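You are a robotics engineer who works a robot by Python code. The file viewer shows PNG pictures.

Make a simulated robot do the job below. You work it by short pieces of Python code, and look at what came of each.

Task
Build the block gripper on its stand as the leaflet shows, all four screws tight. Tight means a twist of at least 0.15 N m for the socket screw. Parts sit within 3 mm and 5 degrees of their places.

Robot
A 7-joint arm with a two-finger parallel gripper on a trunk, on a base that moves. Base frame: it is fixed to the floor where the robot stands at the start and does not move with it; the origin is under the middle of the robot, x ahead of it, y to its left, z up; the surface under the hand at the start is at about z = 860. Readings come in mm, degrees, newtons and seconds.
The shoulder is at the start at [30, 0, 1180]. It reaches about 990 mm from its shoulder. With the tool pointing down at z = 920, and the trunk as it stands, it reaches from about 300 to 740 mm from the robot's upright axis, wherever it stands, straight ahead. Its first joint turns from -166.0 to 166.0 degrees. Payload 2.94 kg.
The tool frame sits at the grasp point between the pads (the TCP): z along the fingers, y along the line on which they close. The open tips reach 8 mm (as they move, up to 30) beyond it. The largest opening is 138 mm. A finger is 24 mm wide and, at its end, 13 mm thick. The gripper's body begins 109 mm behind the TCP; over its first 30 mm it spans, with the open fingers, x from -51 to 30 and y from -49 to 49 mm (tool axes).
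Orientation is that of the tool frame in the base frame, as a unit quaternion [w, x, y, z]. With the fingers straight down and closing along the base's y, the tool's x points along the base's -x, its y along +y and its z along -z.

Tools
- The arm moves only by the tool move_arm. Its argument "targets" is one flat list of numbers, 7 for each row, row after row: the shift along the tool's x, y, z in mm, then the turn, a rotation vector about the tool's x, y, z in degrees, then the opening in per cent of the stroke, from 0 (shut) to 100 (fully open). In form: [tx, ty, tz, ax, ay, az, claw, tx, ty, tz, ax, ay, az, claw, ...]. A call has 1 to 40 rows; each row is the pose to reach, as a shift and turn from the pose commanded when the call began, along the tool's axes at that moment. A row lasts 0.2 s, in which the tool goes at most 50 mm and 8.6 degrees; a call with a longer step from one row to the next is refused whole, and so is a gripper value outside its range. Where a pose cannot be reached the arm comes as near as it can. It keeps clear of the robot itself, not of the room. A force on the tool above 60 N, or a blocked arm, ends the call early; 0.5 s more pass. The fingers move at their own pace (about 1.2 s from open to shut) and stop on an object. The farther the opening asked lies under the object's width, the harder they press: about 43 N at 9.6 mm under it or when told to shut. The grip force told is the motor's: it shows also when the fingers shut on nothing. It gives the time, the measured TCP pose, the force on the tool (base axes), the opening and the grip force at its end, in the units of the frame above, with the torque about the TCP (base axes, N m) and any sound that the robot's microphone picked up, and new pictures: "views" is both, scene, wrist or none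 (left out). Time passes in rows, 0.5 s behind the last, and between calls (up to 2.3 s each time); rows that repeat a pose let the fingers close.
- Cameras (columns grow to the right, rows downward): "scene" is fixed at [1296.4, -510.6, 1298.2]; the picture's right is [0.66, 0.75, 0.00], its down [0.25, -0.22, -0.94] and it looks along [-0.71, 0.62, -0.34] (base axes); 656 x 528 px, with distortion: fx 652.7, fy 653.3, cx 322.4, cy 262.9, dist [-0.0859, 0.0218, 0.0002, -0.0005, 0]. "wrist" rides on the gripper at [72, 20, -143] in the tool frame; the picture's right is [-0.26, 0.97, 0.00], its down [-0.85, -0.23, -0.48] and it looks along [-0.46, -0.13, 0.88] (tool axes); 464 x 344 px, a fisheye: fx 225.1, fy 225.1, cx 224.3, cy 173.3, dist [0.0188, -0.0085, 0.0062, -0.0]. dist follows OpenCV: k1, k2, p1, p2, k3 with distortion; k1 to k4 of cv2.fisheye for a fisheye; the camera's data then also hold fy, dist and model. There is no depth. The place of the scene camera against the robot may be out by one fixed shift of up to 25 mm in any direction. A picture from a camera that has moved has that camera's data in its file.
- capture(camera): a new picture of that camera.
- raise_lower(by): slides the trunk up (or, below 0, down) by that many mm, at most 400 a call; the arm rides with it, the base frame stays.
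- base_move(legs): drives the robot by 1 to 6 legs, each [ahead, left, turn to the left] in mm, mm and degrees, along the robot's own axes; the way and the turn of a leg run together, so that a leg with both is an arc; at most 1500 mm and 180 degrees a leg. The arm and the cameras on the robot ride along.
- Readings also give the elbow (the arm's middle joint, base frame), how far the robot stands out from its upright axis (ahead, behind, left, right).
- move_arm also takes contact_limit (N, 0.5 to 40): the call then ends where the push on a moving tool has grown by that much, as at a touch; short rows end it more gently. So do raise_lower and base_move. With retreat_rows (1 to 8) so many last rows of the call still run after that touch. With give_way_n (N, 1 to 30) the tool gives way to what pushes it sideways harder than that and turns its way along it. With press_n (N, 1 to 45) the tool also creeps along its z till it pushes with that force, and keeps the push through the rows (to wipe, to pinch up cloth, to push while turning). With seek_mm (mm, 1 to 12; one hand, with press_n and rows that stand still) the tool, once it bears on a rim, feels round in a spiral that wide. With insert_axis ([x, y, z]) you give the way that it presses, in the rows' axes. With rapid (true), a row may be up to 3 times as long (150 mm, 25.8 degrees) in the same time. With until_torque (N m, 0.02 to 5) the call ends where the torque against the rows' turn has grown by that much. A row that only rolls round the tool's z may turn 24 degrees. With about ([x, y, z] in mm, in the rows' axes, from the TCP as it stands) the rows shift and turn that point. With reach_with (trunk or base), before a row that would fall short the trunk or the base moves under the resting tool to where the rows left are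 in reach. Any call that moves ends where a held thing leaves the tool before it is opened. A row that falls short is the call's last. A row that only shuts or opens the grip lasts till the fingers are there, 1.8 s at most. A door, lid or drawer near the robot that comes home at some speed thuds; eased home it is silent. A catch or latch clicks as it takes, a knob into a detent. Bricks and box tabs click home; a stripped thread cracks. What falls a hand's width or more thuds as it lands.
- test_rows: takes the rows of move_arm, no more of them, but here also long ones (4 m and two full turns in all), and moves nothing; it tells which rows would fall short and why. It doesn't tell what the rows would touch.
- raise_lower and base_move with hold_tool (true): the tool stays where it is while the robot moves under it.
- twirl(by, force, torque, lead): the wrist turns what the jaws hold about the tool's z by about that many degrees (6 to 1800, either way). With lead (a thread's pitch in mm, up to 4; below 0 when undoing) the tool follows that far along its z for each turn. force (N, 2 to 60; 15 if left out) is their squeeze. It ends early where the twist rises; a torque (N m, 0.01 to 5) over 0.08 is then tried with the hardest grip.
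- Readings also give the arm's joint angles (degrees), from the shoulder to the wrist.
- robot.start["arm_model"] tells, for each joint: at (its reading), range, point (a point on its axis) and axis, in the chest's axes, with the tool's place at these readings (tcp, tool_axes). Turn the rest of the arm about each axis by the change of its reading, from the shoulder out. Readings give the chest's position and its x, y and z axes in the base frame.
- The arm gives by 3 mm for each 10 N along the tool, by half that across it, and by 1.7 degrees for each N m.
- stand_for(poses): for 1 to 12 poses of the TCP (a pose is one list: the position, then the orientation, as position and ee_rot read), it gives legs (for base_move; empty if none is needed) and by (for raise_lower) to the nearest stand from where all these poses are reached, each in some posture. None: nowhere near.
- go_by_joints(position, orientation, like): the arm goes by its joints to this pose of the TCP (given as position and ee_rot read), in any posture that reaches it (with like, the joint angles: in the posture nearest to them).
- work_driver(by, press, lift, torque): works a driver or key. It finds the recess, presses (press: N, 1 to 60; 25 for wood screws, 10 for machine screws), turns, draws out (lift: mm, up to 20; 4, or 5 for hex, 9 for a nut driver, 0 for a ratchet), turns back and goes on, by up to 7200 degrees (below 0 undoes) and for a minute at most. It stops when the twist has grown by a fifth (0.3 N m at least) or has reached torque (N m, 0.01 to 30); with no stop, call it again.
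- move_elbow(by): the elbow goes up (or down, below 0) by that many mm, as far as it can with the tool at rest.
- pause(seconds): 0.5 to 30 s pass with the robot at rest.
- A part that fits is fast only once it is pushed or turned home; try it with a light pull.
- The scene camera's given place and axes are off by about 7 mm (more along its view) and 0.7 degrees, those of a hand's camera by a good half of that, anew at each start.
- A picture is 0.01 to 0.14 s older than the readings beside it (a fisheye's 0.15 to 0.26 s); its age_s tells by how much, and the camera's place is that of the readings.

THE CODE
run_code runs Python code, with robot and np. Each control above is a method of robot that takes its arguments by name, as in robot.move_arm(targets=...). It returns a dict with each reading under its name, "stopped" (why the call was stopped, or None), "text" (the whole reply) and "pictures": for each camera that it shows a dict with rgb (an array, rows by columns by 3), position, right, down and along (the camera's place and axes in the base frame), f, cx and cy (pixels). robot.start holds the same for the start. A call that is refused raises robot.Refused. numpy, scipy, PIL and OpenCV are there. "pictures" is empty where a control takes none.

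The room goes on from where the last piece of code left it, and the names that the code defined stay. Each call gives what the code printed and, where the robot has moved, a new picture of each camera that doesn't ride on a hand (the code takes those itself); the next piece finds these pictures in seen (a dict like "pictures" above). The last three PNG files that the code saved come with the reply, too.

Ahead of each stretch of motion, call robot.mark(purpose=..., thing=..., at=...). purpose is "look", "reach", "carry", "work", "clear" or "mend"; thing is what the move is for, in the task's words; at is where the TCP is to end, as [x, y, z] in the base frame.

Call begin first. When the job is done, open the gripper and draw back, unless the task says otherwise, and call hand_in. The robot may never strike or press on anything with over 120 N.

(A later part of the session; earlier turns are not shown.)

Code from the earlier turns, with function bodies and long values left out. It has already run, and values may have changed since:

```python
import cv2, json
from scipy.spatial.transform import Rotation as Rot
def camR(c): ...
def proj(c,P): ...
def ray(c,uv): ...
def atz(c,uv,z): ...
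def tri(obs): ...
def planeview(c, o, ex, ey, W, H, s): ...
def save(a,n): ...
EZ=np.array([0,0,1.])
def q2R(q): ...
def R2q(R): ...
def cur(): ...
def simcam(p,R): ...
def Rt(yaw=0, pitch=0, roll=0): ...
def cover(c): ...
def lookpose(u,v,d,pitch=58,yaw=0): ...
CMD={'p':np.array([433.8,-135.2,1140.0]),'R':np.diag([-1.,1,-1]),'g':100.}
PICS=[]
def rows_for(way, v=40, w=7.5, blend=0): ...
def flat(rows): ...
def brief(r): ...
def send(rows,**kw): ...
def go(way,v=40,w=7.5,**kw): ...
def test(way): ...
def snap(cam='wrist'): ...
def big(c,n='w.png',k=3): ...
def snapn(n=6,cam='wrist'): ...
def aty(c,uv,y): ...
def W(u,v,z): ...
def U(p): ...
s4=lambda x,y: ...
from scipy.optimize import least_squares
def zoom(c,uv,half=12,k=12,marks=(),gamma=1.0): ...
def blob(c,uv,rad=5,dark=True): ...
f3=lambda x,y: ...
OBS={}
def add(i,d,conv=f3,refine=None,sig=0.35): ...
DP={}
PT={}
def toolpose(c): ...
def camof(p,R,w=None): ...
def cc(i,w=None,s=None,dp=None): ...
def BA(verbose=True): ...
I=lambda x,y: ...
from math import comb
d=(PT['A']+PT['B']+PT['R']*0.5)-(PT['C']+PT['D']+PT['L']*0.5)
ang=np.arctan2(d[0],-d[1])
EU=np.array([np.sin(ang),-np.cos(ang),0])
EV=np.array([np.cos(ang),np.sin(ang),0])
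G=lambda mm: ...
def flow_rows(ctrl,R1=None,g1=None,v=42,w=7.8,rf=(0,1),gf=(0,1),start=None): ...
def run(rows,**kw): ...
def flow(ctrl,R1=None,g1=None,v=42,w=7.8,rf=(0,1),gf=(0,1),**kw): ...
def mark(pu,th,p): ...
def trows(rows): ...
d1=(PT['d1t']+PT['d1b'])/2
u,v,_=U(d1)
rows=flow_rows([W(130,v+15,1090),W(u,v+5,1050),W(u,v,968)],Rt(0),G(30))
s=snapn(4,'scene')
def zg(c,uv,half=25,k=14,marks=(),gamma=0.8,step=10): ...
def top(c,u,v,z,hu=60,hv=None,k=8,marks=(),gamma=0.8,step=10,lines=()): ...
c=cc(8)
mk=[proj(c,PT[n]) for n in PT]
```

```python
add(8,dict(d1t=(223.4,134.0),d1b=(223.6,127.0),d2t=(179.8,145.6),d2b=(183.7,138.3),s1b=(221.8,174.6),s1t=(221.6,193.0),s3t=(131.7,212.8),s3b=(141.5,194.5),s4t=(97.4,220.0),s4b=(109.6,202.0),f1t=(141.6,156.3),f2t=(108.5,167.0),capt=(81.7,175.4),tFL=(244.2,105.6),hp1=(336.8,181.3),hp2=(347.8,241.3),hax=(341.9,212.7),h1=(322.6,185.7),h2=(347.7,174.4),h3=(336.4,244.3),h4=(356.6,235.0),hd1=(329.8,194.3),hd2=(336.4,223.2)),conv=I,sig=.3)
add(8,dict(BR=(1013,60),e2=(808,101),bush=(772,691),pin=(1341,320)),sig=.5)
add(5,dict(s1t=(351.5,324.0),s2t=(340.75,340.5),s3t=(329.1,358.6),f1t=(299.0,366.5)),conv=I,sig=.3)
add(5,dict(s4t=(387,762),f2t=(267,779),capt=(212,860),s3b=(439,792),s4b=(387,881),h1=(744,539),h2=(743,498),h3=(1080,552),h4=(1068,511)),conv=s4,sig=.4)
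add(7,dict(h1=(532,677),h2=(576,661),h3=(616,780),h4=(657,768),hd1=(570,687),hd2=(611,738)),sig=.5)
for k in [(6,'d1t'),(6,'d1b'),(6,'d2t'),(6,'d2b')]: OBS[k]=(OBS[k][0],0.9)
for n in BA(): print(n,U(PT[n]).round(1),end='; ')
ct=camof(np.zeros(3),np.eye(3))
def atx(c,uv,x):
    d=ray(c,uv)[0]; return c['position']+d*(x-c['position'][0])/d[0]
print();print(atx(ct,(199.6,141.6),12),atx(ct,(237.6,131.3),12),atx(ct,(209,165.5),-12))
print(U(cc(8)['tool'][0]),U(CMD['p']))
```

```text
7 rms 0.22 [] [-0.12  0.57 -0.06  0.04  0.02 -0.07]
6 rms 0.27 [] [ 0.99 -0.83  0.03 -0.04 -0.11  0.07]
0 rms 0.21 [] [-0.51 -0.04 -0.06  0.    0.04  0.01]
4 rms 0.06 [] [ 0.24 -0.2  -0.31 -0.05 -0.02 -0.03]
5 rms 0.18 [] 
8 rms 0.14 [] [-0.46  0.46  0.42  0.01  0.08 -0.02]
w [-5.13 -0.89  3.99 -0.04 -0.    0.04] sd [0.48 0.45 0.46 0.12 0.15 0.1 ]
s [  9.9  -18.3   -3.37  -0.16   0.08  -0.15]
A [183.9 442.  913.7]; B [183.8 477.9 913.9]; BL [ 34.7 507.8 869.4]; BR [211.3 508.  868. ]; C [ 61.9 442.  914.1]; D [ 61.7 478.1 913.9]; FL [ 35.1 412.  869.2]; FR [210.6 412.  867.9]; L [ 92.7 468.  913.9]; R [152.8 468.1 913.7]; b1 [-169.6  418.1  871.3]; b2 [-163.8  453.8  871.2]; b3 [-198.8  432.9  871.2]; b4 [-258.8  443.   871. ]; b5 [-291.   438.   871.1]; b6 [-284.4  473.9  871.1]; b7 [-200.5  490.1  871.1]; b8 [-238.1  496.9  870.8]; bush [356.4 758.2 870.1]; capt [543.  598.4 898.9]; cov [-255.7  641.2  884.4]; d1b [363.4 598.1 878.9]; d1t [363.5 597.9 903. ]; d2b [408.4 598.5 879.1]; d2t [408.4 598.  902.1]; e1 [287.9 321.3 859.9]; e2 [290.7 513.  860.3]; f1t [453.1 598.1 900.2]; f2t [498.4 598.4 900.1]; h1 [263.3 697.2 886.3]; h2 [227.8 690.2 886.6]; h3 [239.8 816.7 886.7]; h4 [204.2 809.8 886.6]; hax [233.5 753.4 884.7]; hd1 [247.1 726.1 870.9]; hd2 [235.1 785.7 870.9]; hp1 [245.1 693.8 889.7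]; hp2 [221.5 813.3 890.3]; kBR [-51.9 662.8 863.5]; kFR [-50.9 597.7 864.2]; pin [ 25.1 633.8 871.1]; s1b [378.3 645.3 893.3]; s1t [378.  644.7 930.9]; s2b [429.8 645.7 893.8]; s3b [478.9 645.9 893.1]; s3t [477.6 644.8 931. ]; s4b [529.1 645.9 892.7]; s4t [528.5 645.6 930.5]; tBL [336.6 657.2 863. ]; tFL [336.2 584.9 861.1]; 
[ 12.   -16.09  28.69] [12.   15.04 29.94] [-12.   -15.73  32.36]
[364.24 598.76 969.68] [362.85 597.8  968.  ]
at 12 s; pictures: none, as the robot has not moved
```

```python
OFF=W(1.2,1.2,1.2)   # actual minus commanded
TIP=29.4
def cmdp(u,v,z): return W(u,v,z)-OFF
def grip(g,n=1,**kw): return send([(CMD['p'],CMD['R'],g)]*n,**kw)
p=cmdp(363.4,598.0,903-13+TIP)
mark('reach','dowel pin',p)
rows=flow_rows([p],Rt(0),G(22),v=20)
rows+=[(p,Rt(0),0)]
r=run(rows)
c=snapn(); save(zg(c,(215,150),45,13),'a.png'); s=snapn(4,'scene'); save(zg(s,(325,335),40,13),'b.png')
```

```text
t 13.9 pos [698.8   0.  917.9] d [ 0.69  0.47 -0.3 ] dR [ 0.14 -0.08 -0.  ] F [0.6, -0.2, 0.8] T [-0.01, -0.01, 0.01] gap 9.9 42.4 | stop: None
    joints allow a turn about the tool's z of: [240.0, -180.0]
pic 10
pic 11
at 14 s; pictures: scene, a.png, b.png
```

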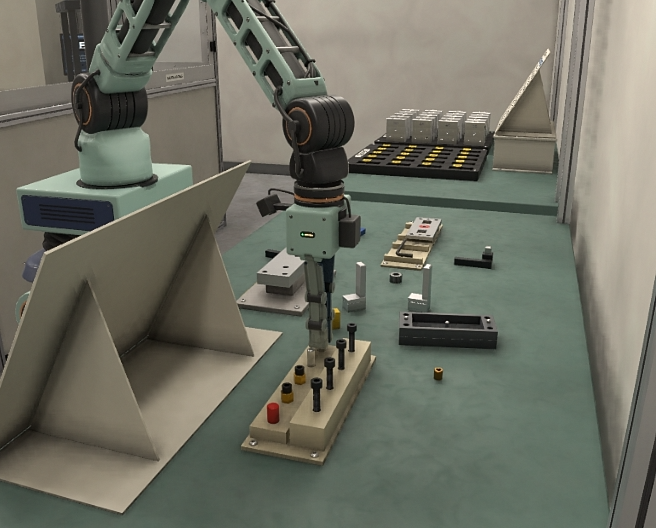

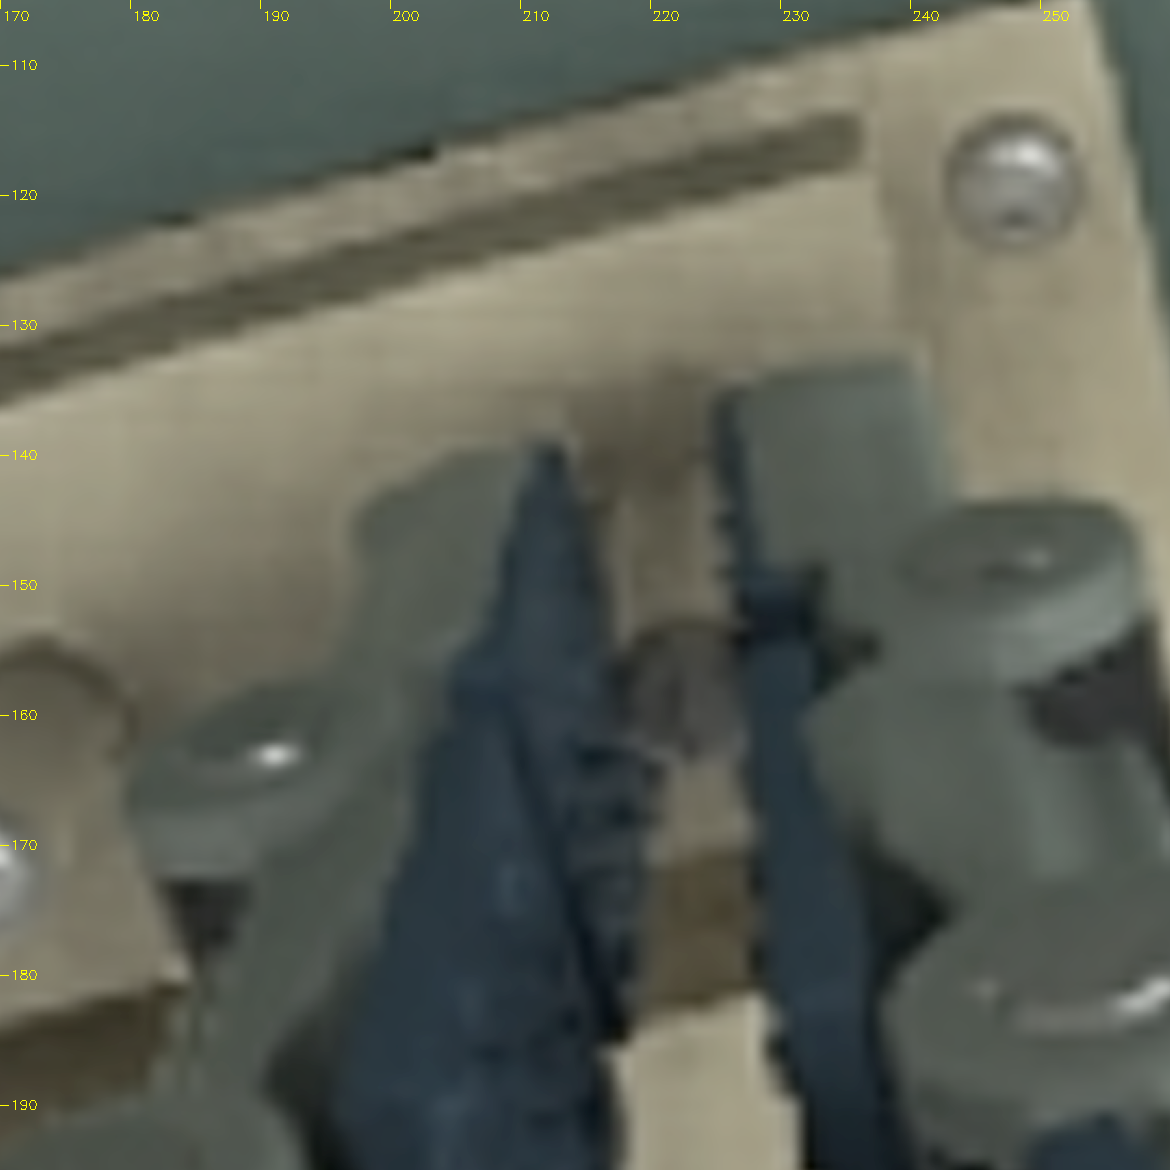

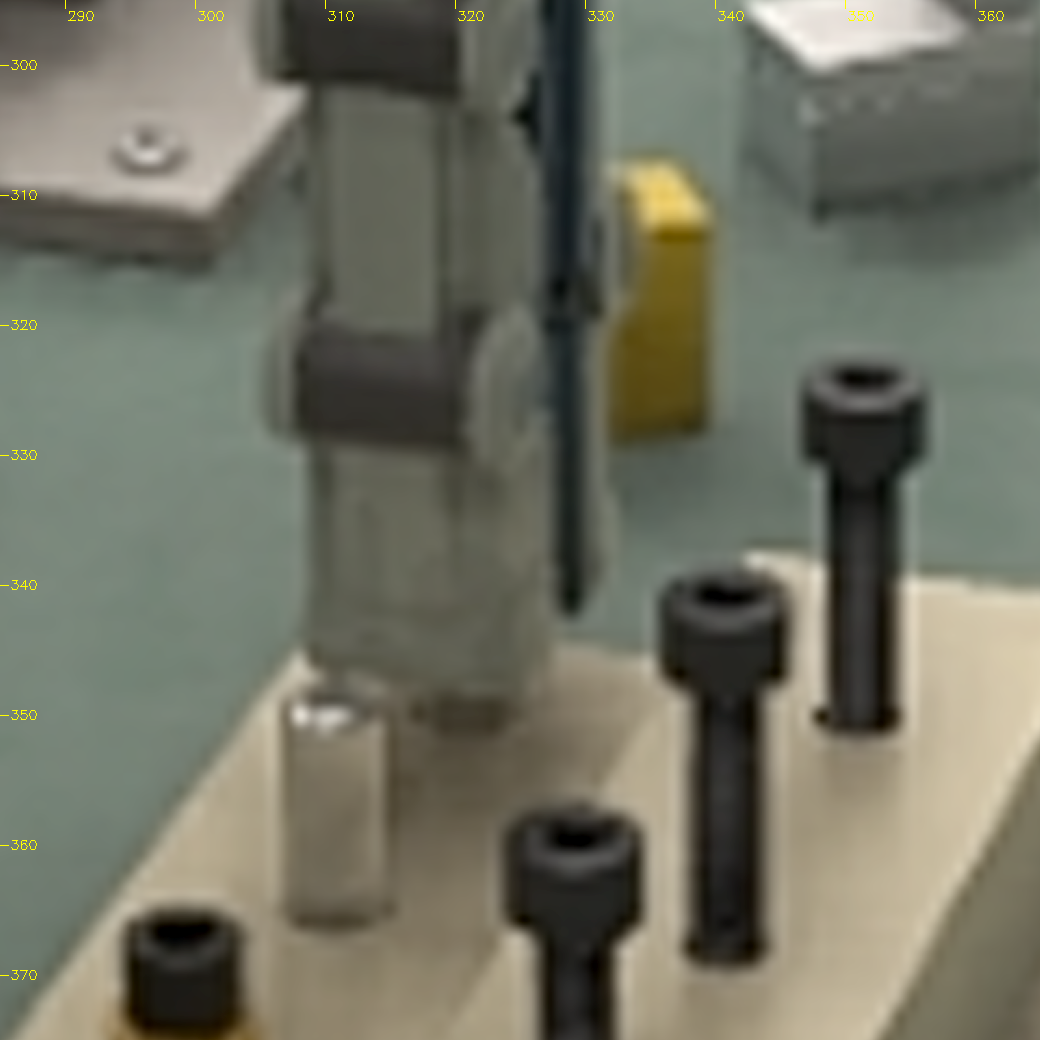

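```python
print(atz(ct,(222.6,158.3),16))
add(10,dict(tFL=(247.9,119.2)),conv=I,sig=.4)
def chain(*segs):
    # segs: dicts for flow_rows; each starts where the last ended
    rows=[];st=None
    for sg in segs:
        rr=flow_rows(start=st,**sg); rows+=rr; st=rr[-1]
    return rows
p=CMD['p']; tgt=cmdp(92.7,468.0,978)
rows=[(p+[0,0,z],CMD['R'],0) for z in (6,18)]
rows+=flow_rows([p+[0,0,110],cmdp(200,620,1020),cmdp(92.7,470,1040),tgt],start=rows[-1])
print([U(r[0]).round(0) for r in rows])
mark('carry','dowel pin',cmdp(92.7,468,950))
r=run(rows)
c=snapn(); big(c); s=snapn(4,'scene'); save(zg(s,(295,245),40,13),'b.png')
save(zg(c,(215,150),45,13),'a.png')
```

```text
[-1.34 -0.69 16.  ]
[array([362., 597., 924.]), array([362., 597., 936.]), array([359., 597., 957.]), array([335., 597., 986.]), array([ 301.,  593., 1002.]), array([ 265.,  584., 1012.]), array([ 230.,  571., 1017.]), array([ 196.,  554., 1019.]), array([ 163.,  534., 1019.]), array([ 133.,  511., 1015.]), array([ 107.,  486., 1005.]), array([ 93., 469., 988.]), array([ 92., 467., 977.])]
t 16.9 pos [446.4 165.1 975. ] d [-0.24  1.43 -1.8 ] dR [ 0.08  0.14 -0.11] F [0.8, -0.6, -0.3] T [0.01, -0.02, -0.02] gap 9.9 42.8 | stop: None
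    joints allow a turn about the tool's z of: [230.0, -230.0]
pic 12
pic 13
at 17 s; pictures: scene, w.png, b.png, a.png
```

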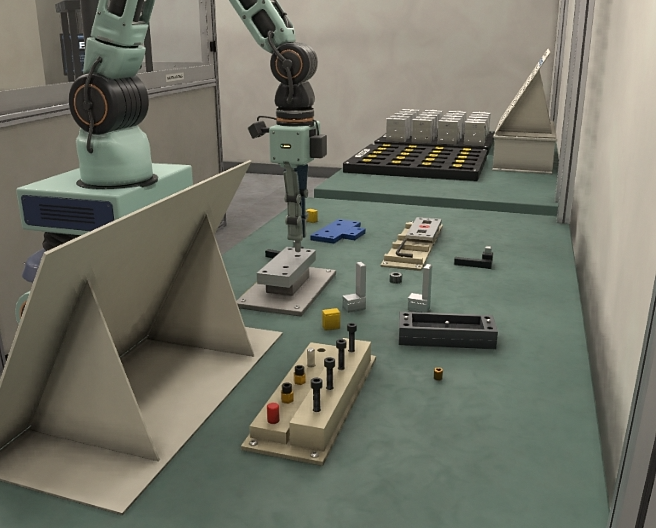

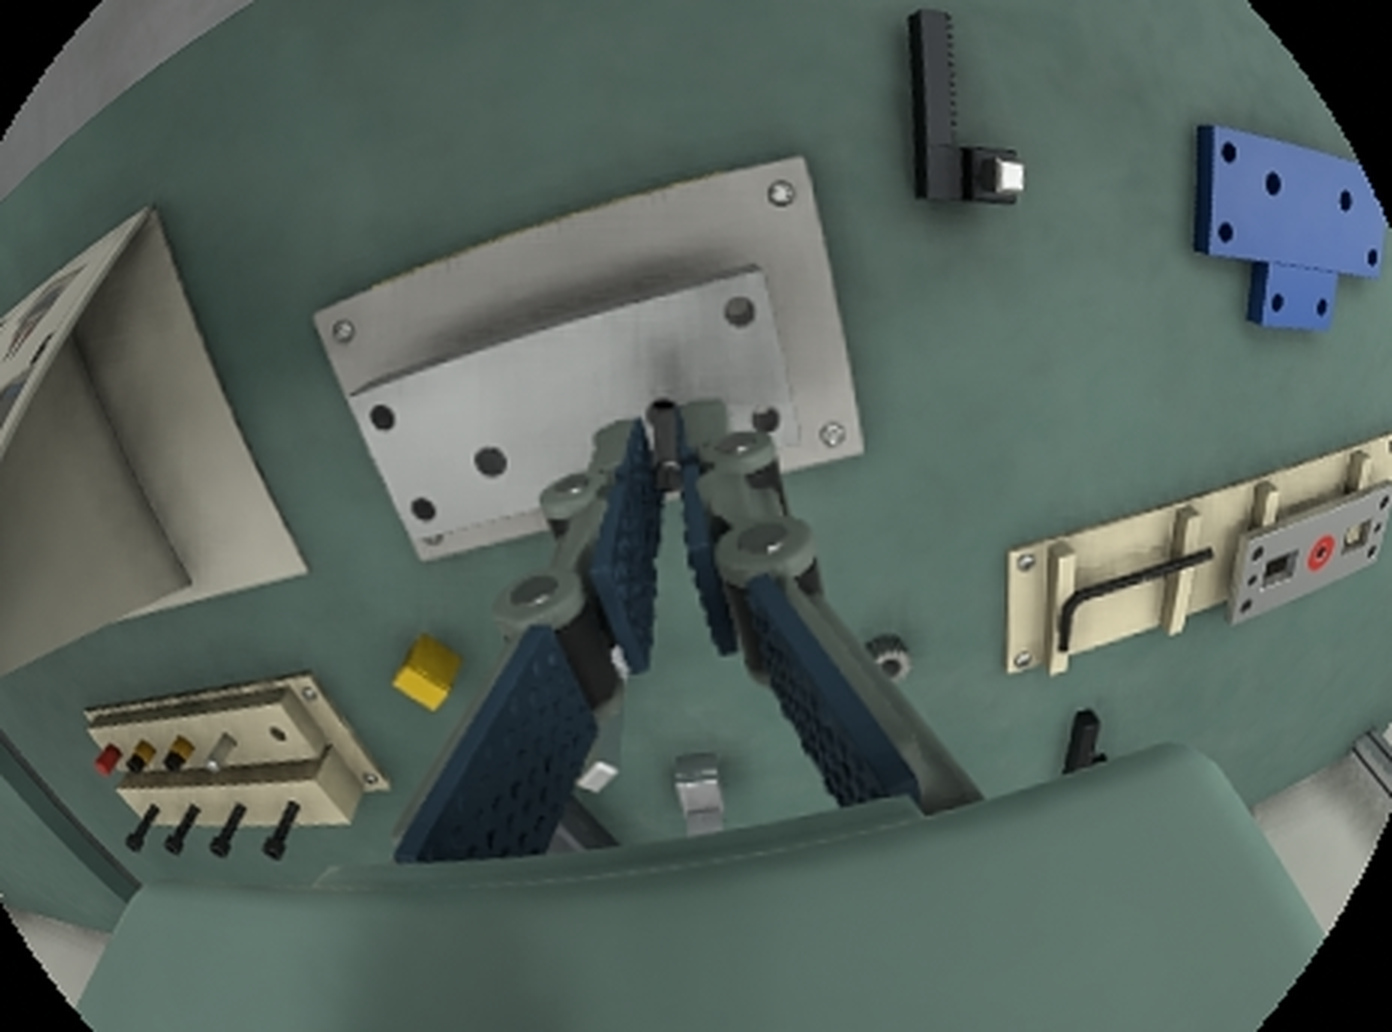

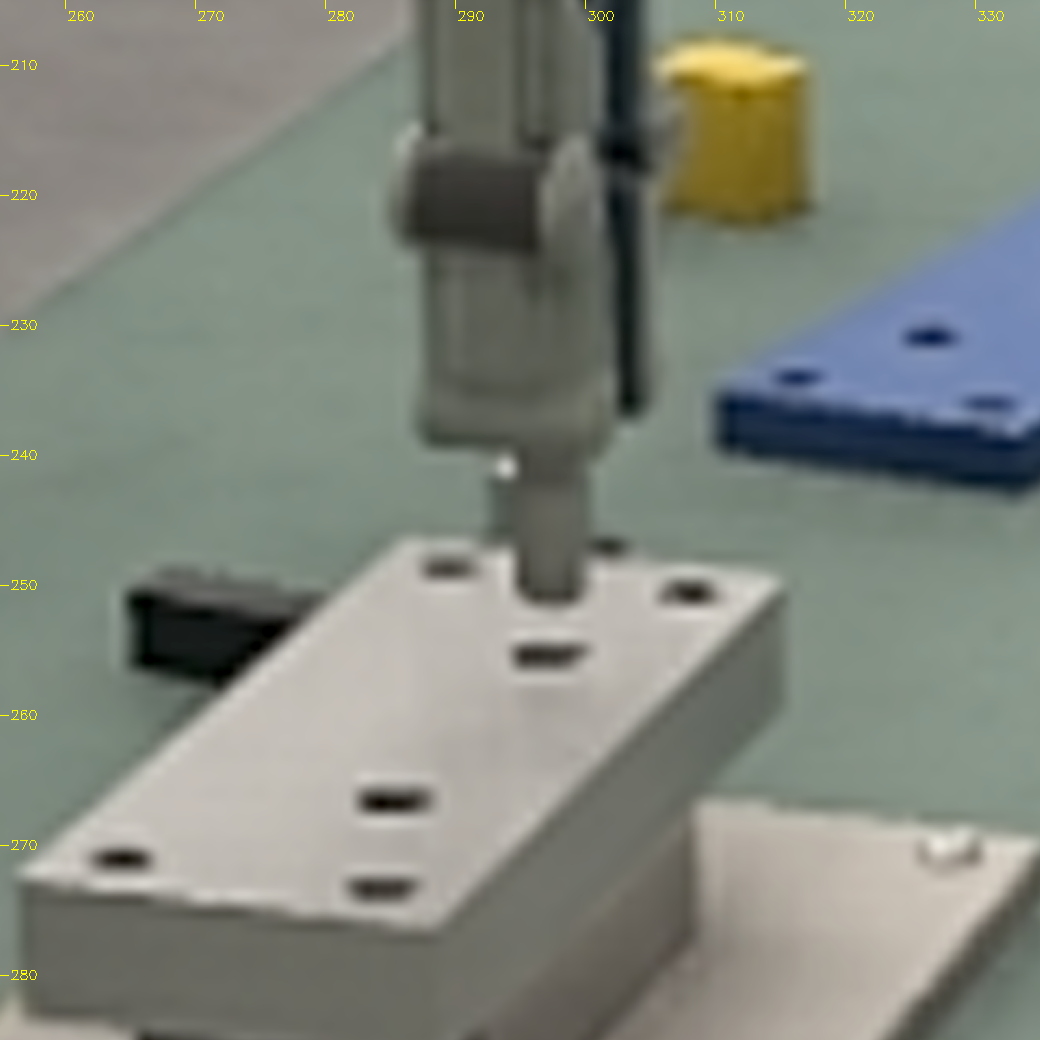

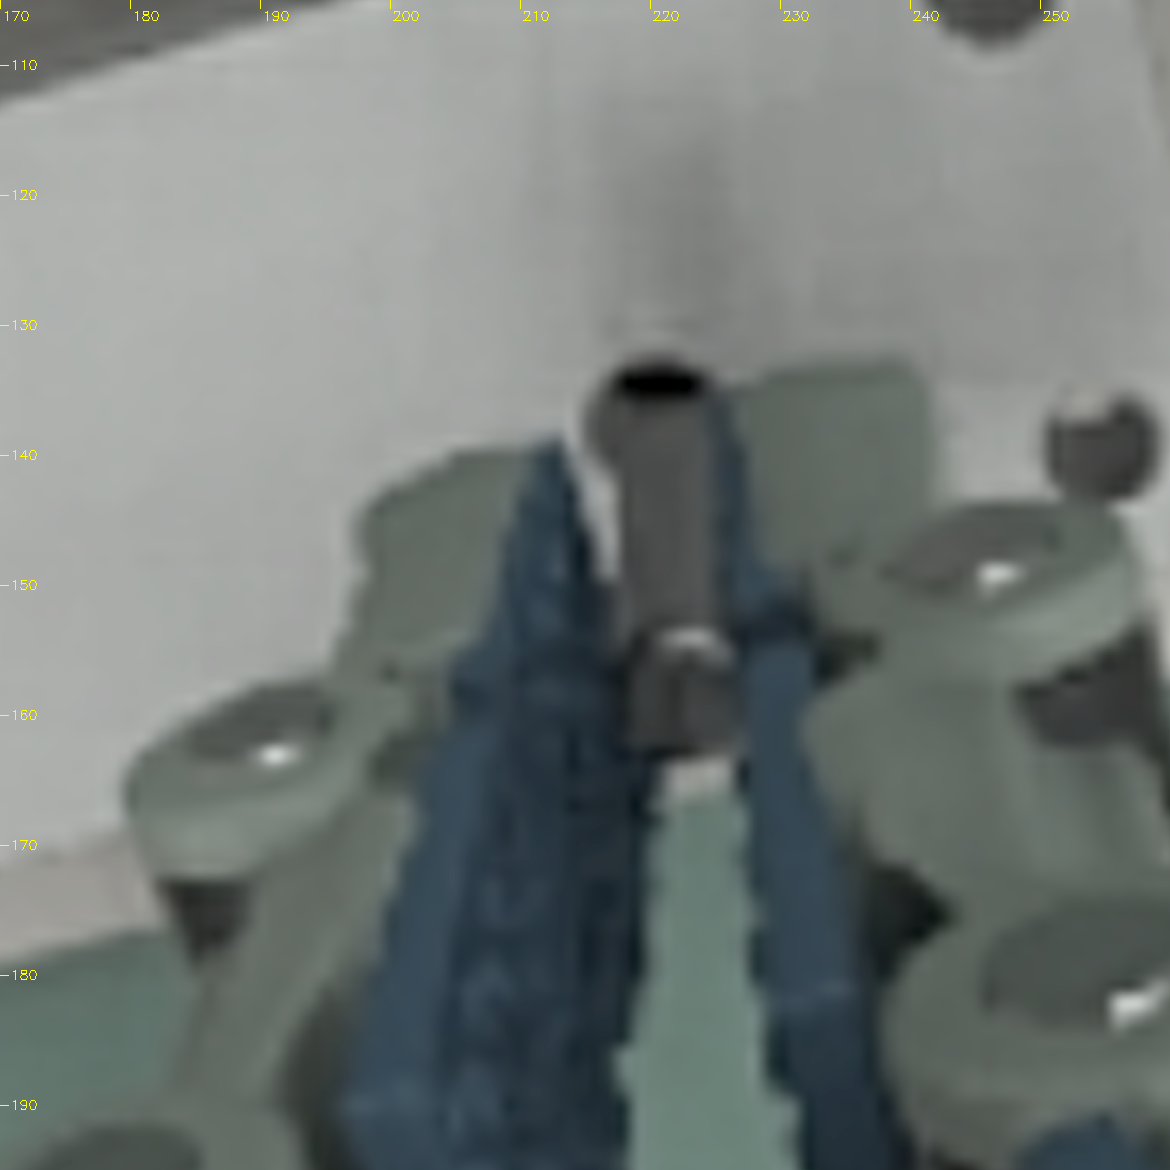

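```python
def auto(i,names,radmm=6.2,sig=.25):
    c=cc(i)
    for n in names:
        uv=proj(c,PT[n]); rad=radmm*c['f']/np.linalg.norm(PT[n]-c['position'])+0.8
        b=blob(PICS[i],uv,rad); OBS[(i,n)]=(b,sig); print(n,(b-uv).round(1),end=' ')
    print()
auto(12,['A','B','R','C'],6.8); auto(12,['b1','b2','b3','b4','b6','b7','b8'],5.5,.35)
add(12,dict(FR=(343,330),FL=(781,193),BL=(833,434),e1=(153,205),e2=(307,572),kFR=(1026,562),kBR=(1022,659),cov=(1321,552),pin=(891,664),tFL=(309,693),tBL=(370,778),d1b=(278,733)),sig=.5)
BA()
for n in ['R','L','A','B','C','D']: print(n,U(PT[n]))
c=cc(12); print('tool',U(c['tool'][0]),'cmd',U(CMD['p']))
ct=camof(np.zeros(3),np.eye(3))
print(atz(ct,(222.6,158.3),16),U(atz(c,(220.7,138.2),913.8)))
```

```text
A [ 1.3 -0.8] B [ 1.1 -0.9] R [ 0.9 -0.8] C [ 0.2 -0.3] 
b1 [-0.8  0. ] b2 [-0.8 -0.4] b3 [-0.8  0.1] b4 [-0.9 -0. ] b6 [-0.5 -0.2] b7 [-0.7 -0.3] b8 [-0.5 -0.5] 
7 rms 0.24 [] [-0.24  0.87 -0.46  0.06  0.02 -0.07]
6 rms 0.28 [] [ 0.88 -0.69 -0.13 -0.05 -0.13  0.07]
0 rms 0.21 [] [-0.5  -0.08 -0.05 -0.    0.04  0.  ]
4 rms 0.07 [] [ 0.18 -0.27 -0.53 -0.08 -0.02 -0.02]
5 rms 0.19 [] 
8 rms 0.13 [] [-0.24  0.6   0.29  0.01  0.07 -0.03]
10 rms 0.04 [] [-0.11 -0.1  -0.04 -0.    0.    0.  ]
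12 rms 0.12 [] [ 0.13 -0.18  1.24 -0.02  0.    0.  ]
w [-5.05 -0.75  3.9   0.02 -0.01  0.01] sd [0.44 0.41 0.44 0.11 0.13 0.09]
s [ 10.94 -18.69  -1.79  -0.21   0.    -0.14]
R [152.7  468.27 912.96]
L [ 92.5  468.13 913.03]
A [183.78 442.15 912.92]
B [183.71 478.15 913.14]
C [ 61.71 442.11 913.34]
D [ 61.44 478.3  913.  ]
tool [ 90.16 467.35 976.32] cmd [ 91.5 466.8 976.8]
[-1.34 -0.69 16.  ] [ 92.84 468.3  913.8 ]
at 17 s; pictures: none, as the robot has not moved
```

```python
def press(n=15,seek=4,rows=3,**kw):
    k=dict(press_n=n); 
    if seek: k['seek_mm']=seek
    return send([(CMD['p'],CMD['R'],CMD['g'])]*rows,**k,**kw)
p=CMD['p']+W(1.6,-0.3,-7)
r=run([(CMD['p']+W(1.6,-0.3,-3),CMD['R'],0),(p,CMD['R'],0)])
mark('work','dowel pin',cmdp(92.5,468,950))
r=press(15,4)
print(U(r['position']))
c=snapn(); s=snapn(4,'scene'); save(zg(s,(295,245),40,13),'b.png')
save(zg(c,(215,150),45,13),'a.png')
```

```text
t 17.8 pos [448.3 163.3 970.2] d [1.09 1.15 0.4 ] dR [-0.06  0.22 -0.11] F [-0.1, -0.6, -0.7] T [0.01, 0.03, 0.0] gap 9.9 43.2 | stop: None
    joints allow a turn about the tool's z of: [230.0, -230.0]
t 27.2 pos [449.5 163.4 948. ] d [0. 0. 0.] dR [0. 0. 0.] F [-3.6, 0.5, 0.5] T [0.03, 0.12, -0.01] gap 9.9 42.3 | stop: stopped in row 3: it sank and bears again, or is held from two sides; the commanded pose is now the measured one
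    mean force: [-0.56, -0.58, 6.13] / joints allow a turn about the tool's z of: [230.0, -230.0] / the tool went since the first touch: [1.3, -1.1, 0.1] / stopped in row 3: it sank and bears again, or is held from two sides; the commanded pose is now the measured one
[ 93.21 469.11 948.  ]
pic 14
pic 15
at 27 s; pictures: scene, b.png, a.png
```

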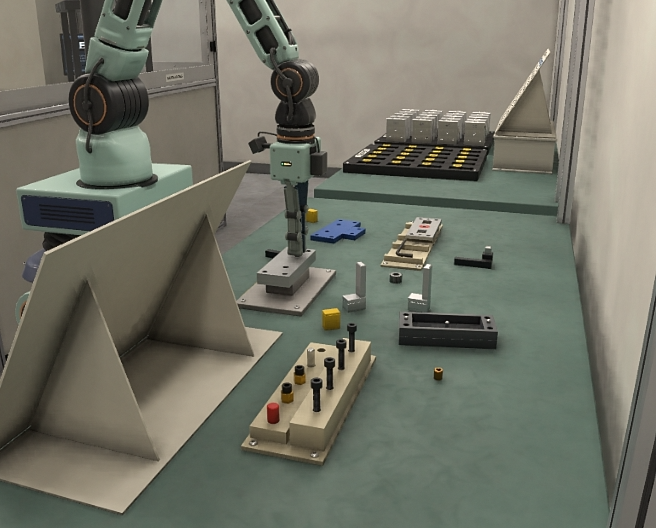

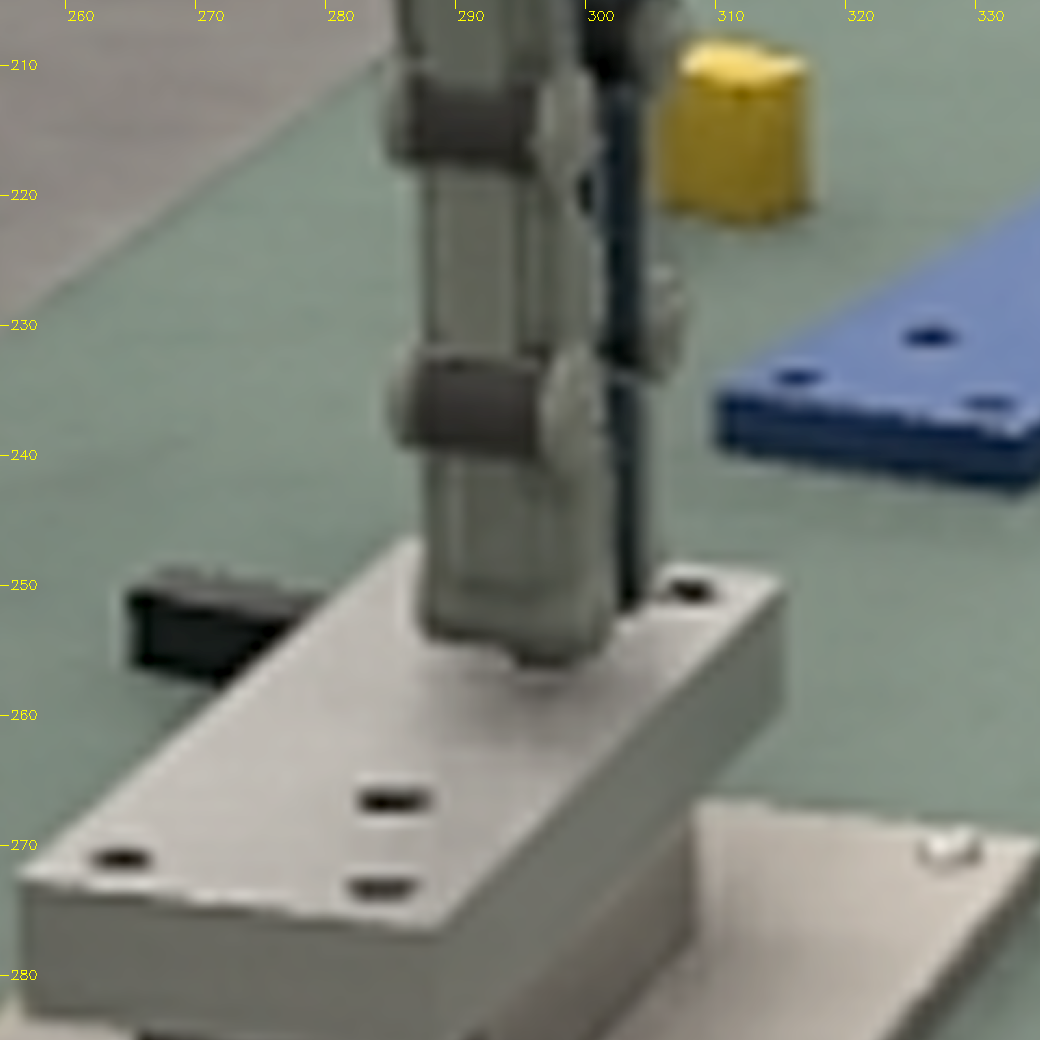

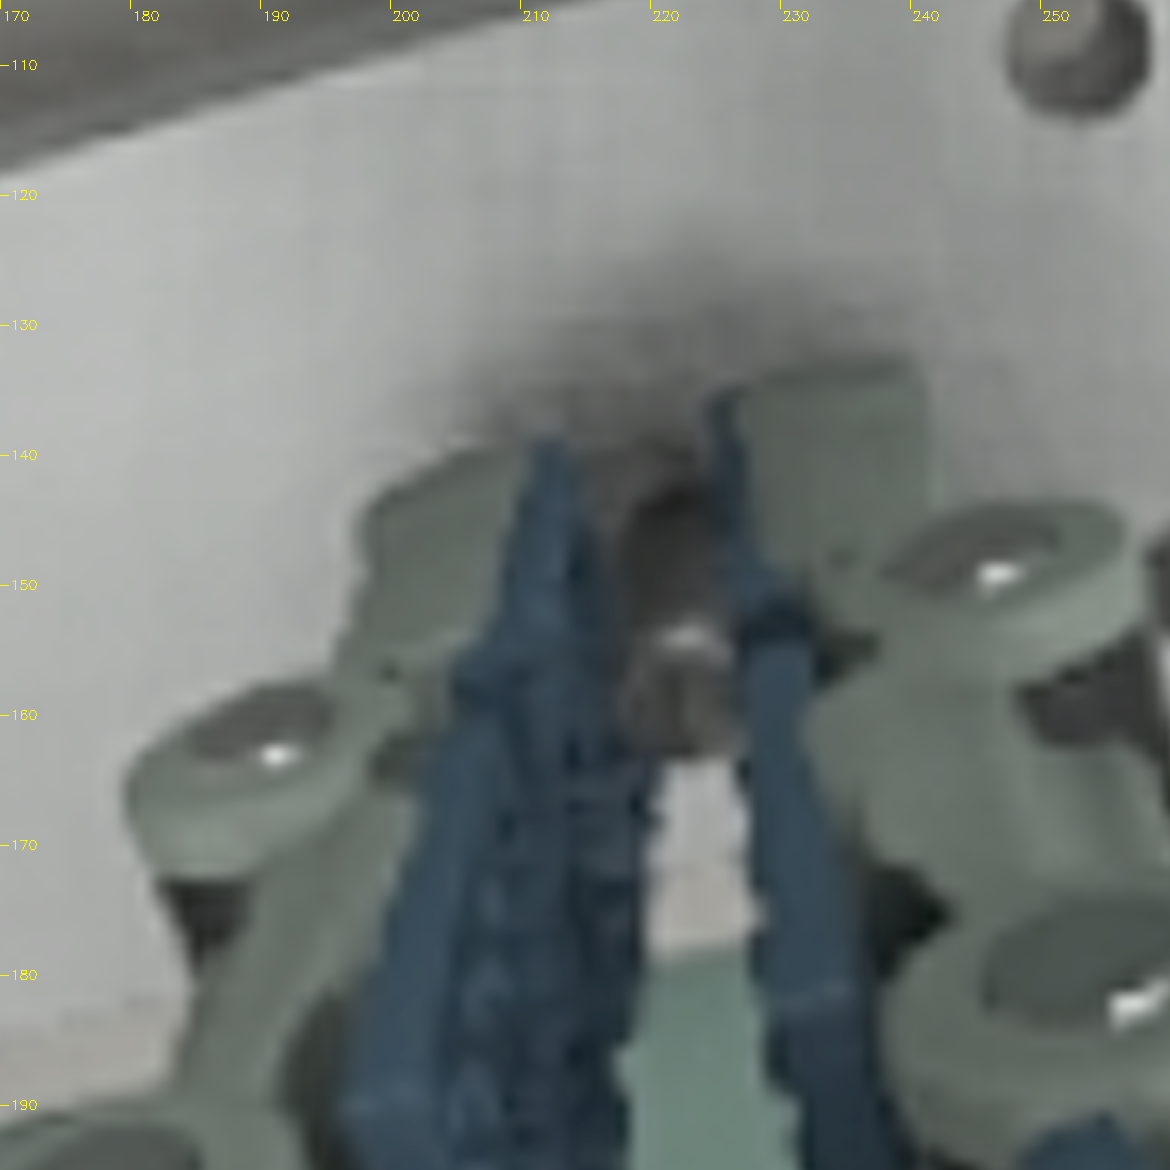

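```python
def reg(i,extra=None):
    # pose of one picture from its observations of known points
    ob=[(PT[n],uv,sg) for (j,n),(uv,sg) in OBS.items() if j==i and n in PT]
    P=np.array([o[0] for o in ob]);uv=np.array([o[1] for o in ob]);sg=np.array([o[2] for o in ob])
    f=lambda d:np.r_[d/[.6,.6,.6,.1,.1,.1],((proj(cc(i,dp=d),P)-uv)/sg[:,None]).ravel()]
    so=least_squares(f,np.zeros(6),loss='soft_l1',f_scale=2); DP[i]=so.x
    p,R=cc(i)['tool']; print('reg',i,'dp',so.x,'rms',np.sqrt(((proj(cc(i),P)-uv)**2).mean()).round(2),'tool',U(p),'minus cmd',U(p-PICS[i]['cmd'][0]),'rot',U(np.degrees(Rot.from_matrix(R@PICS[i]['cmd'][1].T).as_rotvec())),'rot abs',U(np.degrees(Rot.from_matrix(R@Rt(0).T).as_rotvec())))
    return p,R
auto(14,['A','B','R','C'],6.8); auto(14,['b1','b2','b3','b7'],5.5,.35)
p,R=reg(14)
OFF=np.zeros(3); CMD['p']=p+W(0,-0.4,0); CMD['R']=R
p=CMD['p']
mark('clear','dowel pin',p+[0,0,30])
grip(G(22))
tg=W(408.4,598.2,903-13+TIP)
mark('reach','dowel pin',tg)
rows=[(p+[0,0,16],CMD['R'],G(22))]
rows+=flow_rows([p+[0,0,70],W(170,620,1020),W(408.4,600,1010),tg+[0,0,30]],Rt(0),G(24),start=rows[-1])[:-1]
rows+=flow_rows([tg],v=16,start=rows[-1])+[(tg,Rt(0),0)]
print([U(r[0]).round(0) for r in rows])
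r=run(rows)
c=snapn(); save(zg(c,(215,150),45,13),'a.png')
```

```text
A [-0.2  1. ] B [-0.1  1. ] R [-0.3  0.8] C [-0.2  0.6] 
b1 [-0.5 -0.3] b2 [-0.5 -0.4] b3 [-0.6 -0.3] b7 [-0.5 -0.4] 
reg 14 dp [-0.48 -0.04 -0.2   0.12  0.06 -0.14] rms 0.09 tool [ 93.53 467.85 947.82] minus cmd [ 0.32 -1.26 -0.18] rot [-0.02  0.18 -0.17] rot abs [-0.8   1.23 -0.28]
t 27.9 pos [449.8 163.4 947.2] d [ 1.55  1.13 -0.62] dR [-0.41 -0.42  0.17] F [0.0, -0.1, -0.5] T [0.03, -0.03, 0.01] gap 22.3 0.0 | stop: None
    mean force: [-1.19, 0.13, 0.85] / joints allow a turn about the tool's z of: [230.0, -230.0]
[array([ 94., 467., 964.]), array([ 99., 476., 983.]), array([ 123.,  504., 1000.]), array([ 154.,  529., 1007.]), array([ 189.,  551., 1009.]), array([ 225.,  568., 1009.]), array([ 264.,  581., 1006.]), array([ 303.,  591., 1001.]), array([343., 597., 993.]), array([381., 599., 980.]), array([405., 599., 961.]), array([405., 599., 955.]), array([406., 599., 943.]), array([407., 598., 932.]), array([408., 598., 923.]), array([408., 598., 919.]), array([408., 598., 919.])]
t 32.0 pos [727.2 -36.3 921.1] d [3.95 2.95 1.7 ] dR [-0.33 -0.09  0.47] F [-0.5, 1.3, -0.7] T [0.07, 0.03, 0.01] gap 9.0 42.5 | stop: None
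    joints allow a turn about the tool's z of: [240.0, -170.0]
pic 16
at 32 s; pictures: scene, a.png
```

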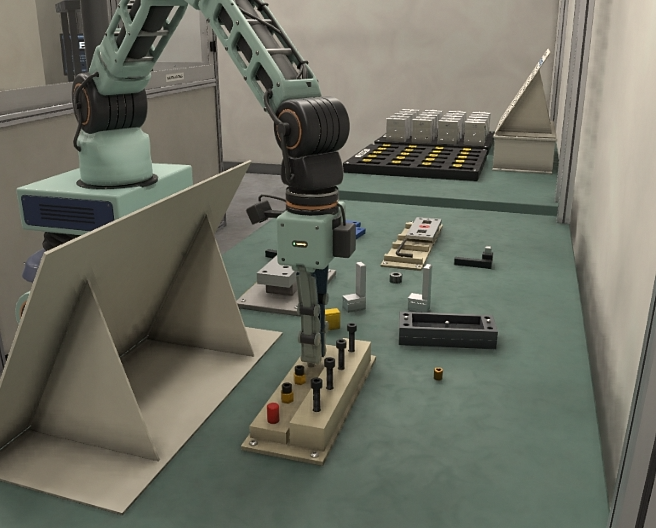

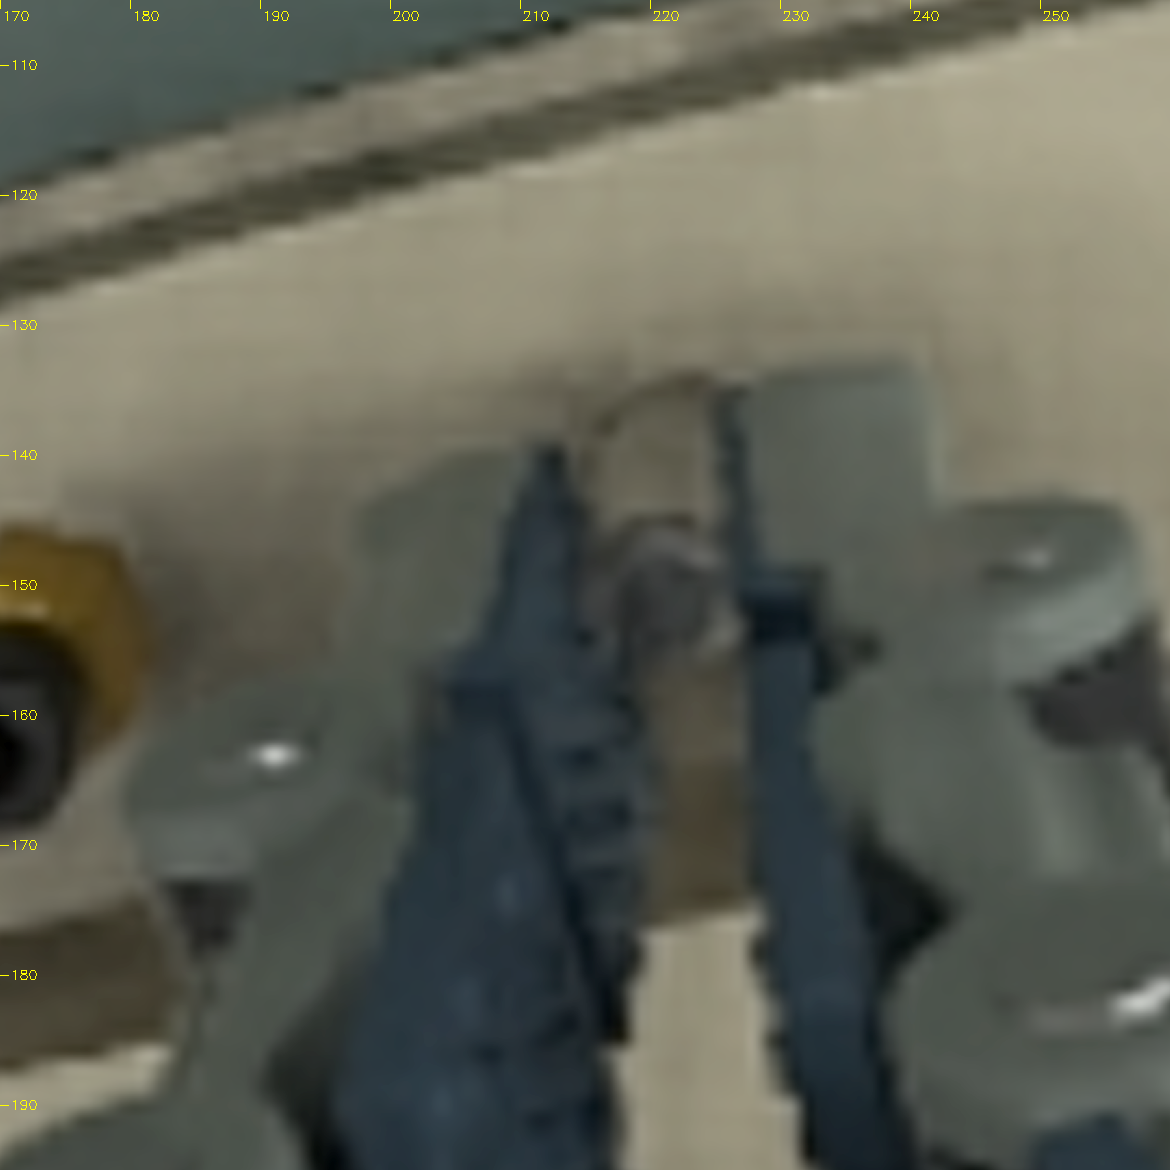

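```python
def sync(gain=1.0):
    # after a free standstill: take the readings as the commanded pose
    p,R=cur()
    if PICS[-1]['model']=='fisheye' and np.allclose(PICS[-1]['meas'][0],p): p,R=cc(len(PICS)-1)['tool']
    CMD['p']=CMD['p']+gain*(p-CMD['p']); CMD['R']=Rot.from_rotvec(gain*Rot.from_matrix(R@CMD['R'].T).as_rotvec()).as_matrix()@CMD['R']
ct=camof(np.zeros(3),np.eye(3))
print(atz(ct,(221.3,150.2),18.1),atz(ct,(220.6,139.9),42))
big(PICS[16])
p,R=cc(16)['tool']; print(U(p),U(np.degrees(Rot.from_matrix(R@Rt(0).T).as_rotvec())))
print(R.T@(PT['d2t']-p),R.T@(PT['d2b']-p))
```

```text
[ 4.49 -0.13 18.1 ] [ 4.35 -1.12 42.  ]
[408.39 603.09 920.74] [-0.02 -0.29  0.32]
[ 4.71 -0.1  18.98] [ 4.22  0.04 42.04]
at 32 s; pictures: w.png
```

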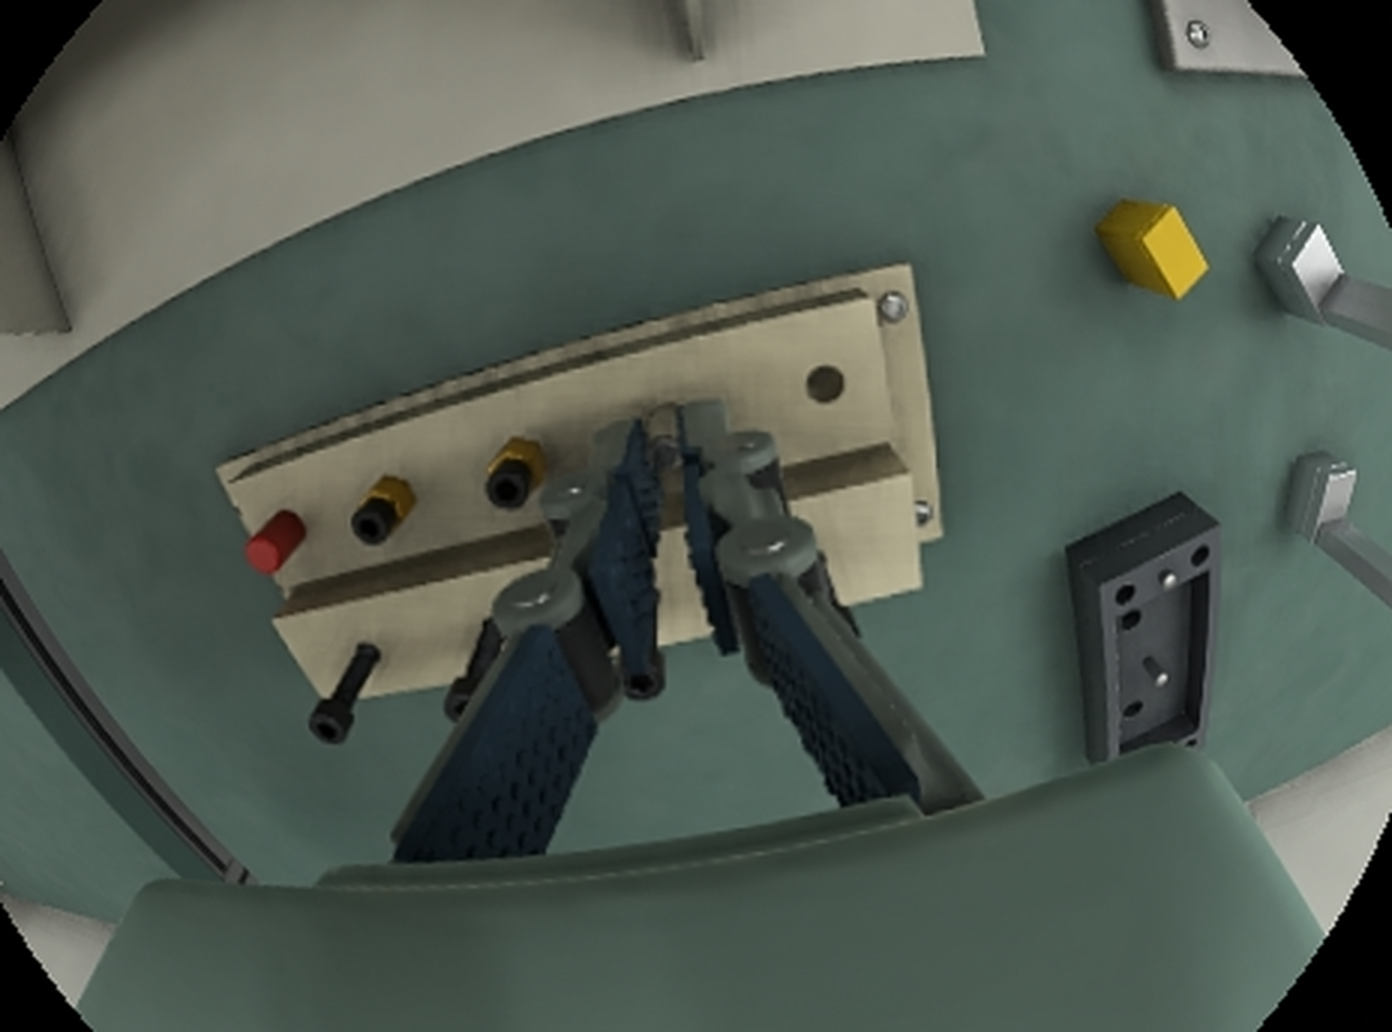

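```python
add(16,dict(f1t=(508,487),f2t=(372,527),capt=(264,554),s4t=(327,727),s2t=(641,684),d1b=(825,384),tFL=(893,305),BR=(1198,34),e2=(985,55),hp1=(1169,579),hax=(1161,678),h1=(1125,594),h2=(1200,556)),sig=.45)
reg(16); sync()
p=CMD['p']; tgt=W(152.5,472.6,974)
rows=[(p+[0,0,z],CMD['R'],0) for z in (6,18)]
rows+=flow_rows([p+[0,0,100],W(220,640,1020),W(152.5,476,1035),tgt],Rt(0),start=rows[-1])
print([U(r[0]).round(0) for r in rows])
mark('carry','dowel pin',W(152.5,472.6,950))
r=run(rows)
c=snapn(); i=len(PICS)-1; s=snapn(4,'scene')
auto(i,['A','C','D'],6.8); auto(i,['b1','b2','b3'],5.5,.35); p,R=reg(i)
save(np.hstack([zg(c,(220,150),25,13),zg(s,(285,255),25,13)]),'a.png'); big(c)
print(U(p+R@[4.4,-0.3,54.5]),U(PT['R']))
```

```text
reg 16 dp [ 0.29 -1.04 -0.12 -0.09  0.01 -0.06] rms 0.27 tool [409.43 602.8  920.62] minus cmd [1.03 4.6  1.22] rot [-0.08 -0.36  0.26] rot abs [-0.08 -0.36  0.26]
[array([409., 603., 927.]), array([409., 603., 939.]), array([404., 604., 960.]), array([373., 605., 987.]), array([ 335.,  602., 1002.]), array([ 295.,  592., 1011.]), array([ 257.,  577., 1016.]), array([ 222.,  555., 1017.]), array([ 191.,  528., 1014.]), array([ 166.,  497., 1004.]), array([154., 476., 986.]), array([152., 473., 974.])]
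t 34.9 pos [480.5 115.3 975.7] d [-2.71  0.79  1.7 ] dR [-0.05 -0.25  0.36] F [-0.5, 0.2, -0.1] T [0.0, -0.02, -0.01] gap 9.0 42.9 | stop: None
    joints allow a turn about the tool's z of: [240.0, -220.0]
pic 17
pic 18
A [ 0.5 -0. ] C [ 0.5 -0.3] D [ 0.3 -0.4] 
b1 [-0.1 -0.5] b2 [-0.  -0.6] b3 [ 0.  -0.5] 
reg 17 dp [ 0.29 -0.43  0.11  0.03  0.   -0.1 ] rms 0.07 tool [150.89 470.4  974.97] minus cmd [-1.61 -2.2   0.97] rot [ 0.13 -0.14  0.16] rot abs [ 0.13 -0.14  0.16]
[151.33 466.13 920.46] [152.7  468.27 912.96]
at 35 s; pictures: scene, a.png, w.png
```

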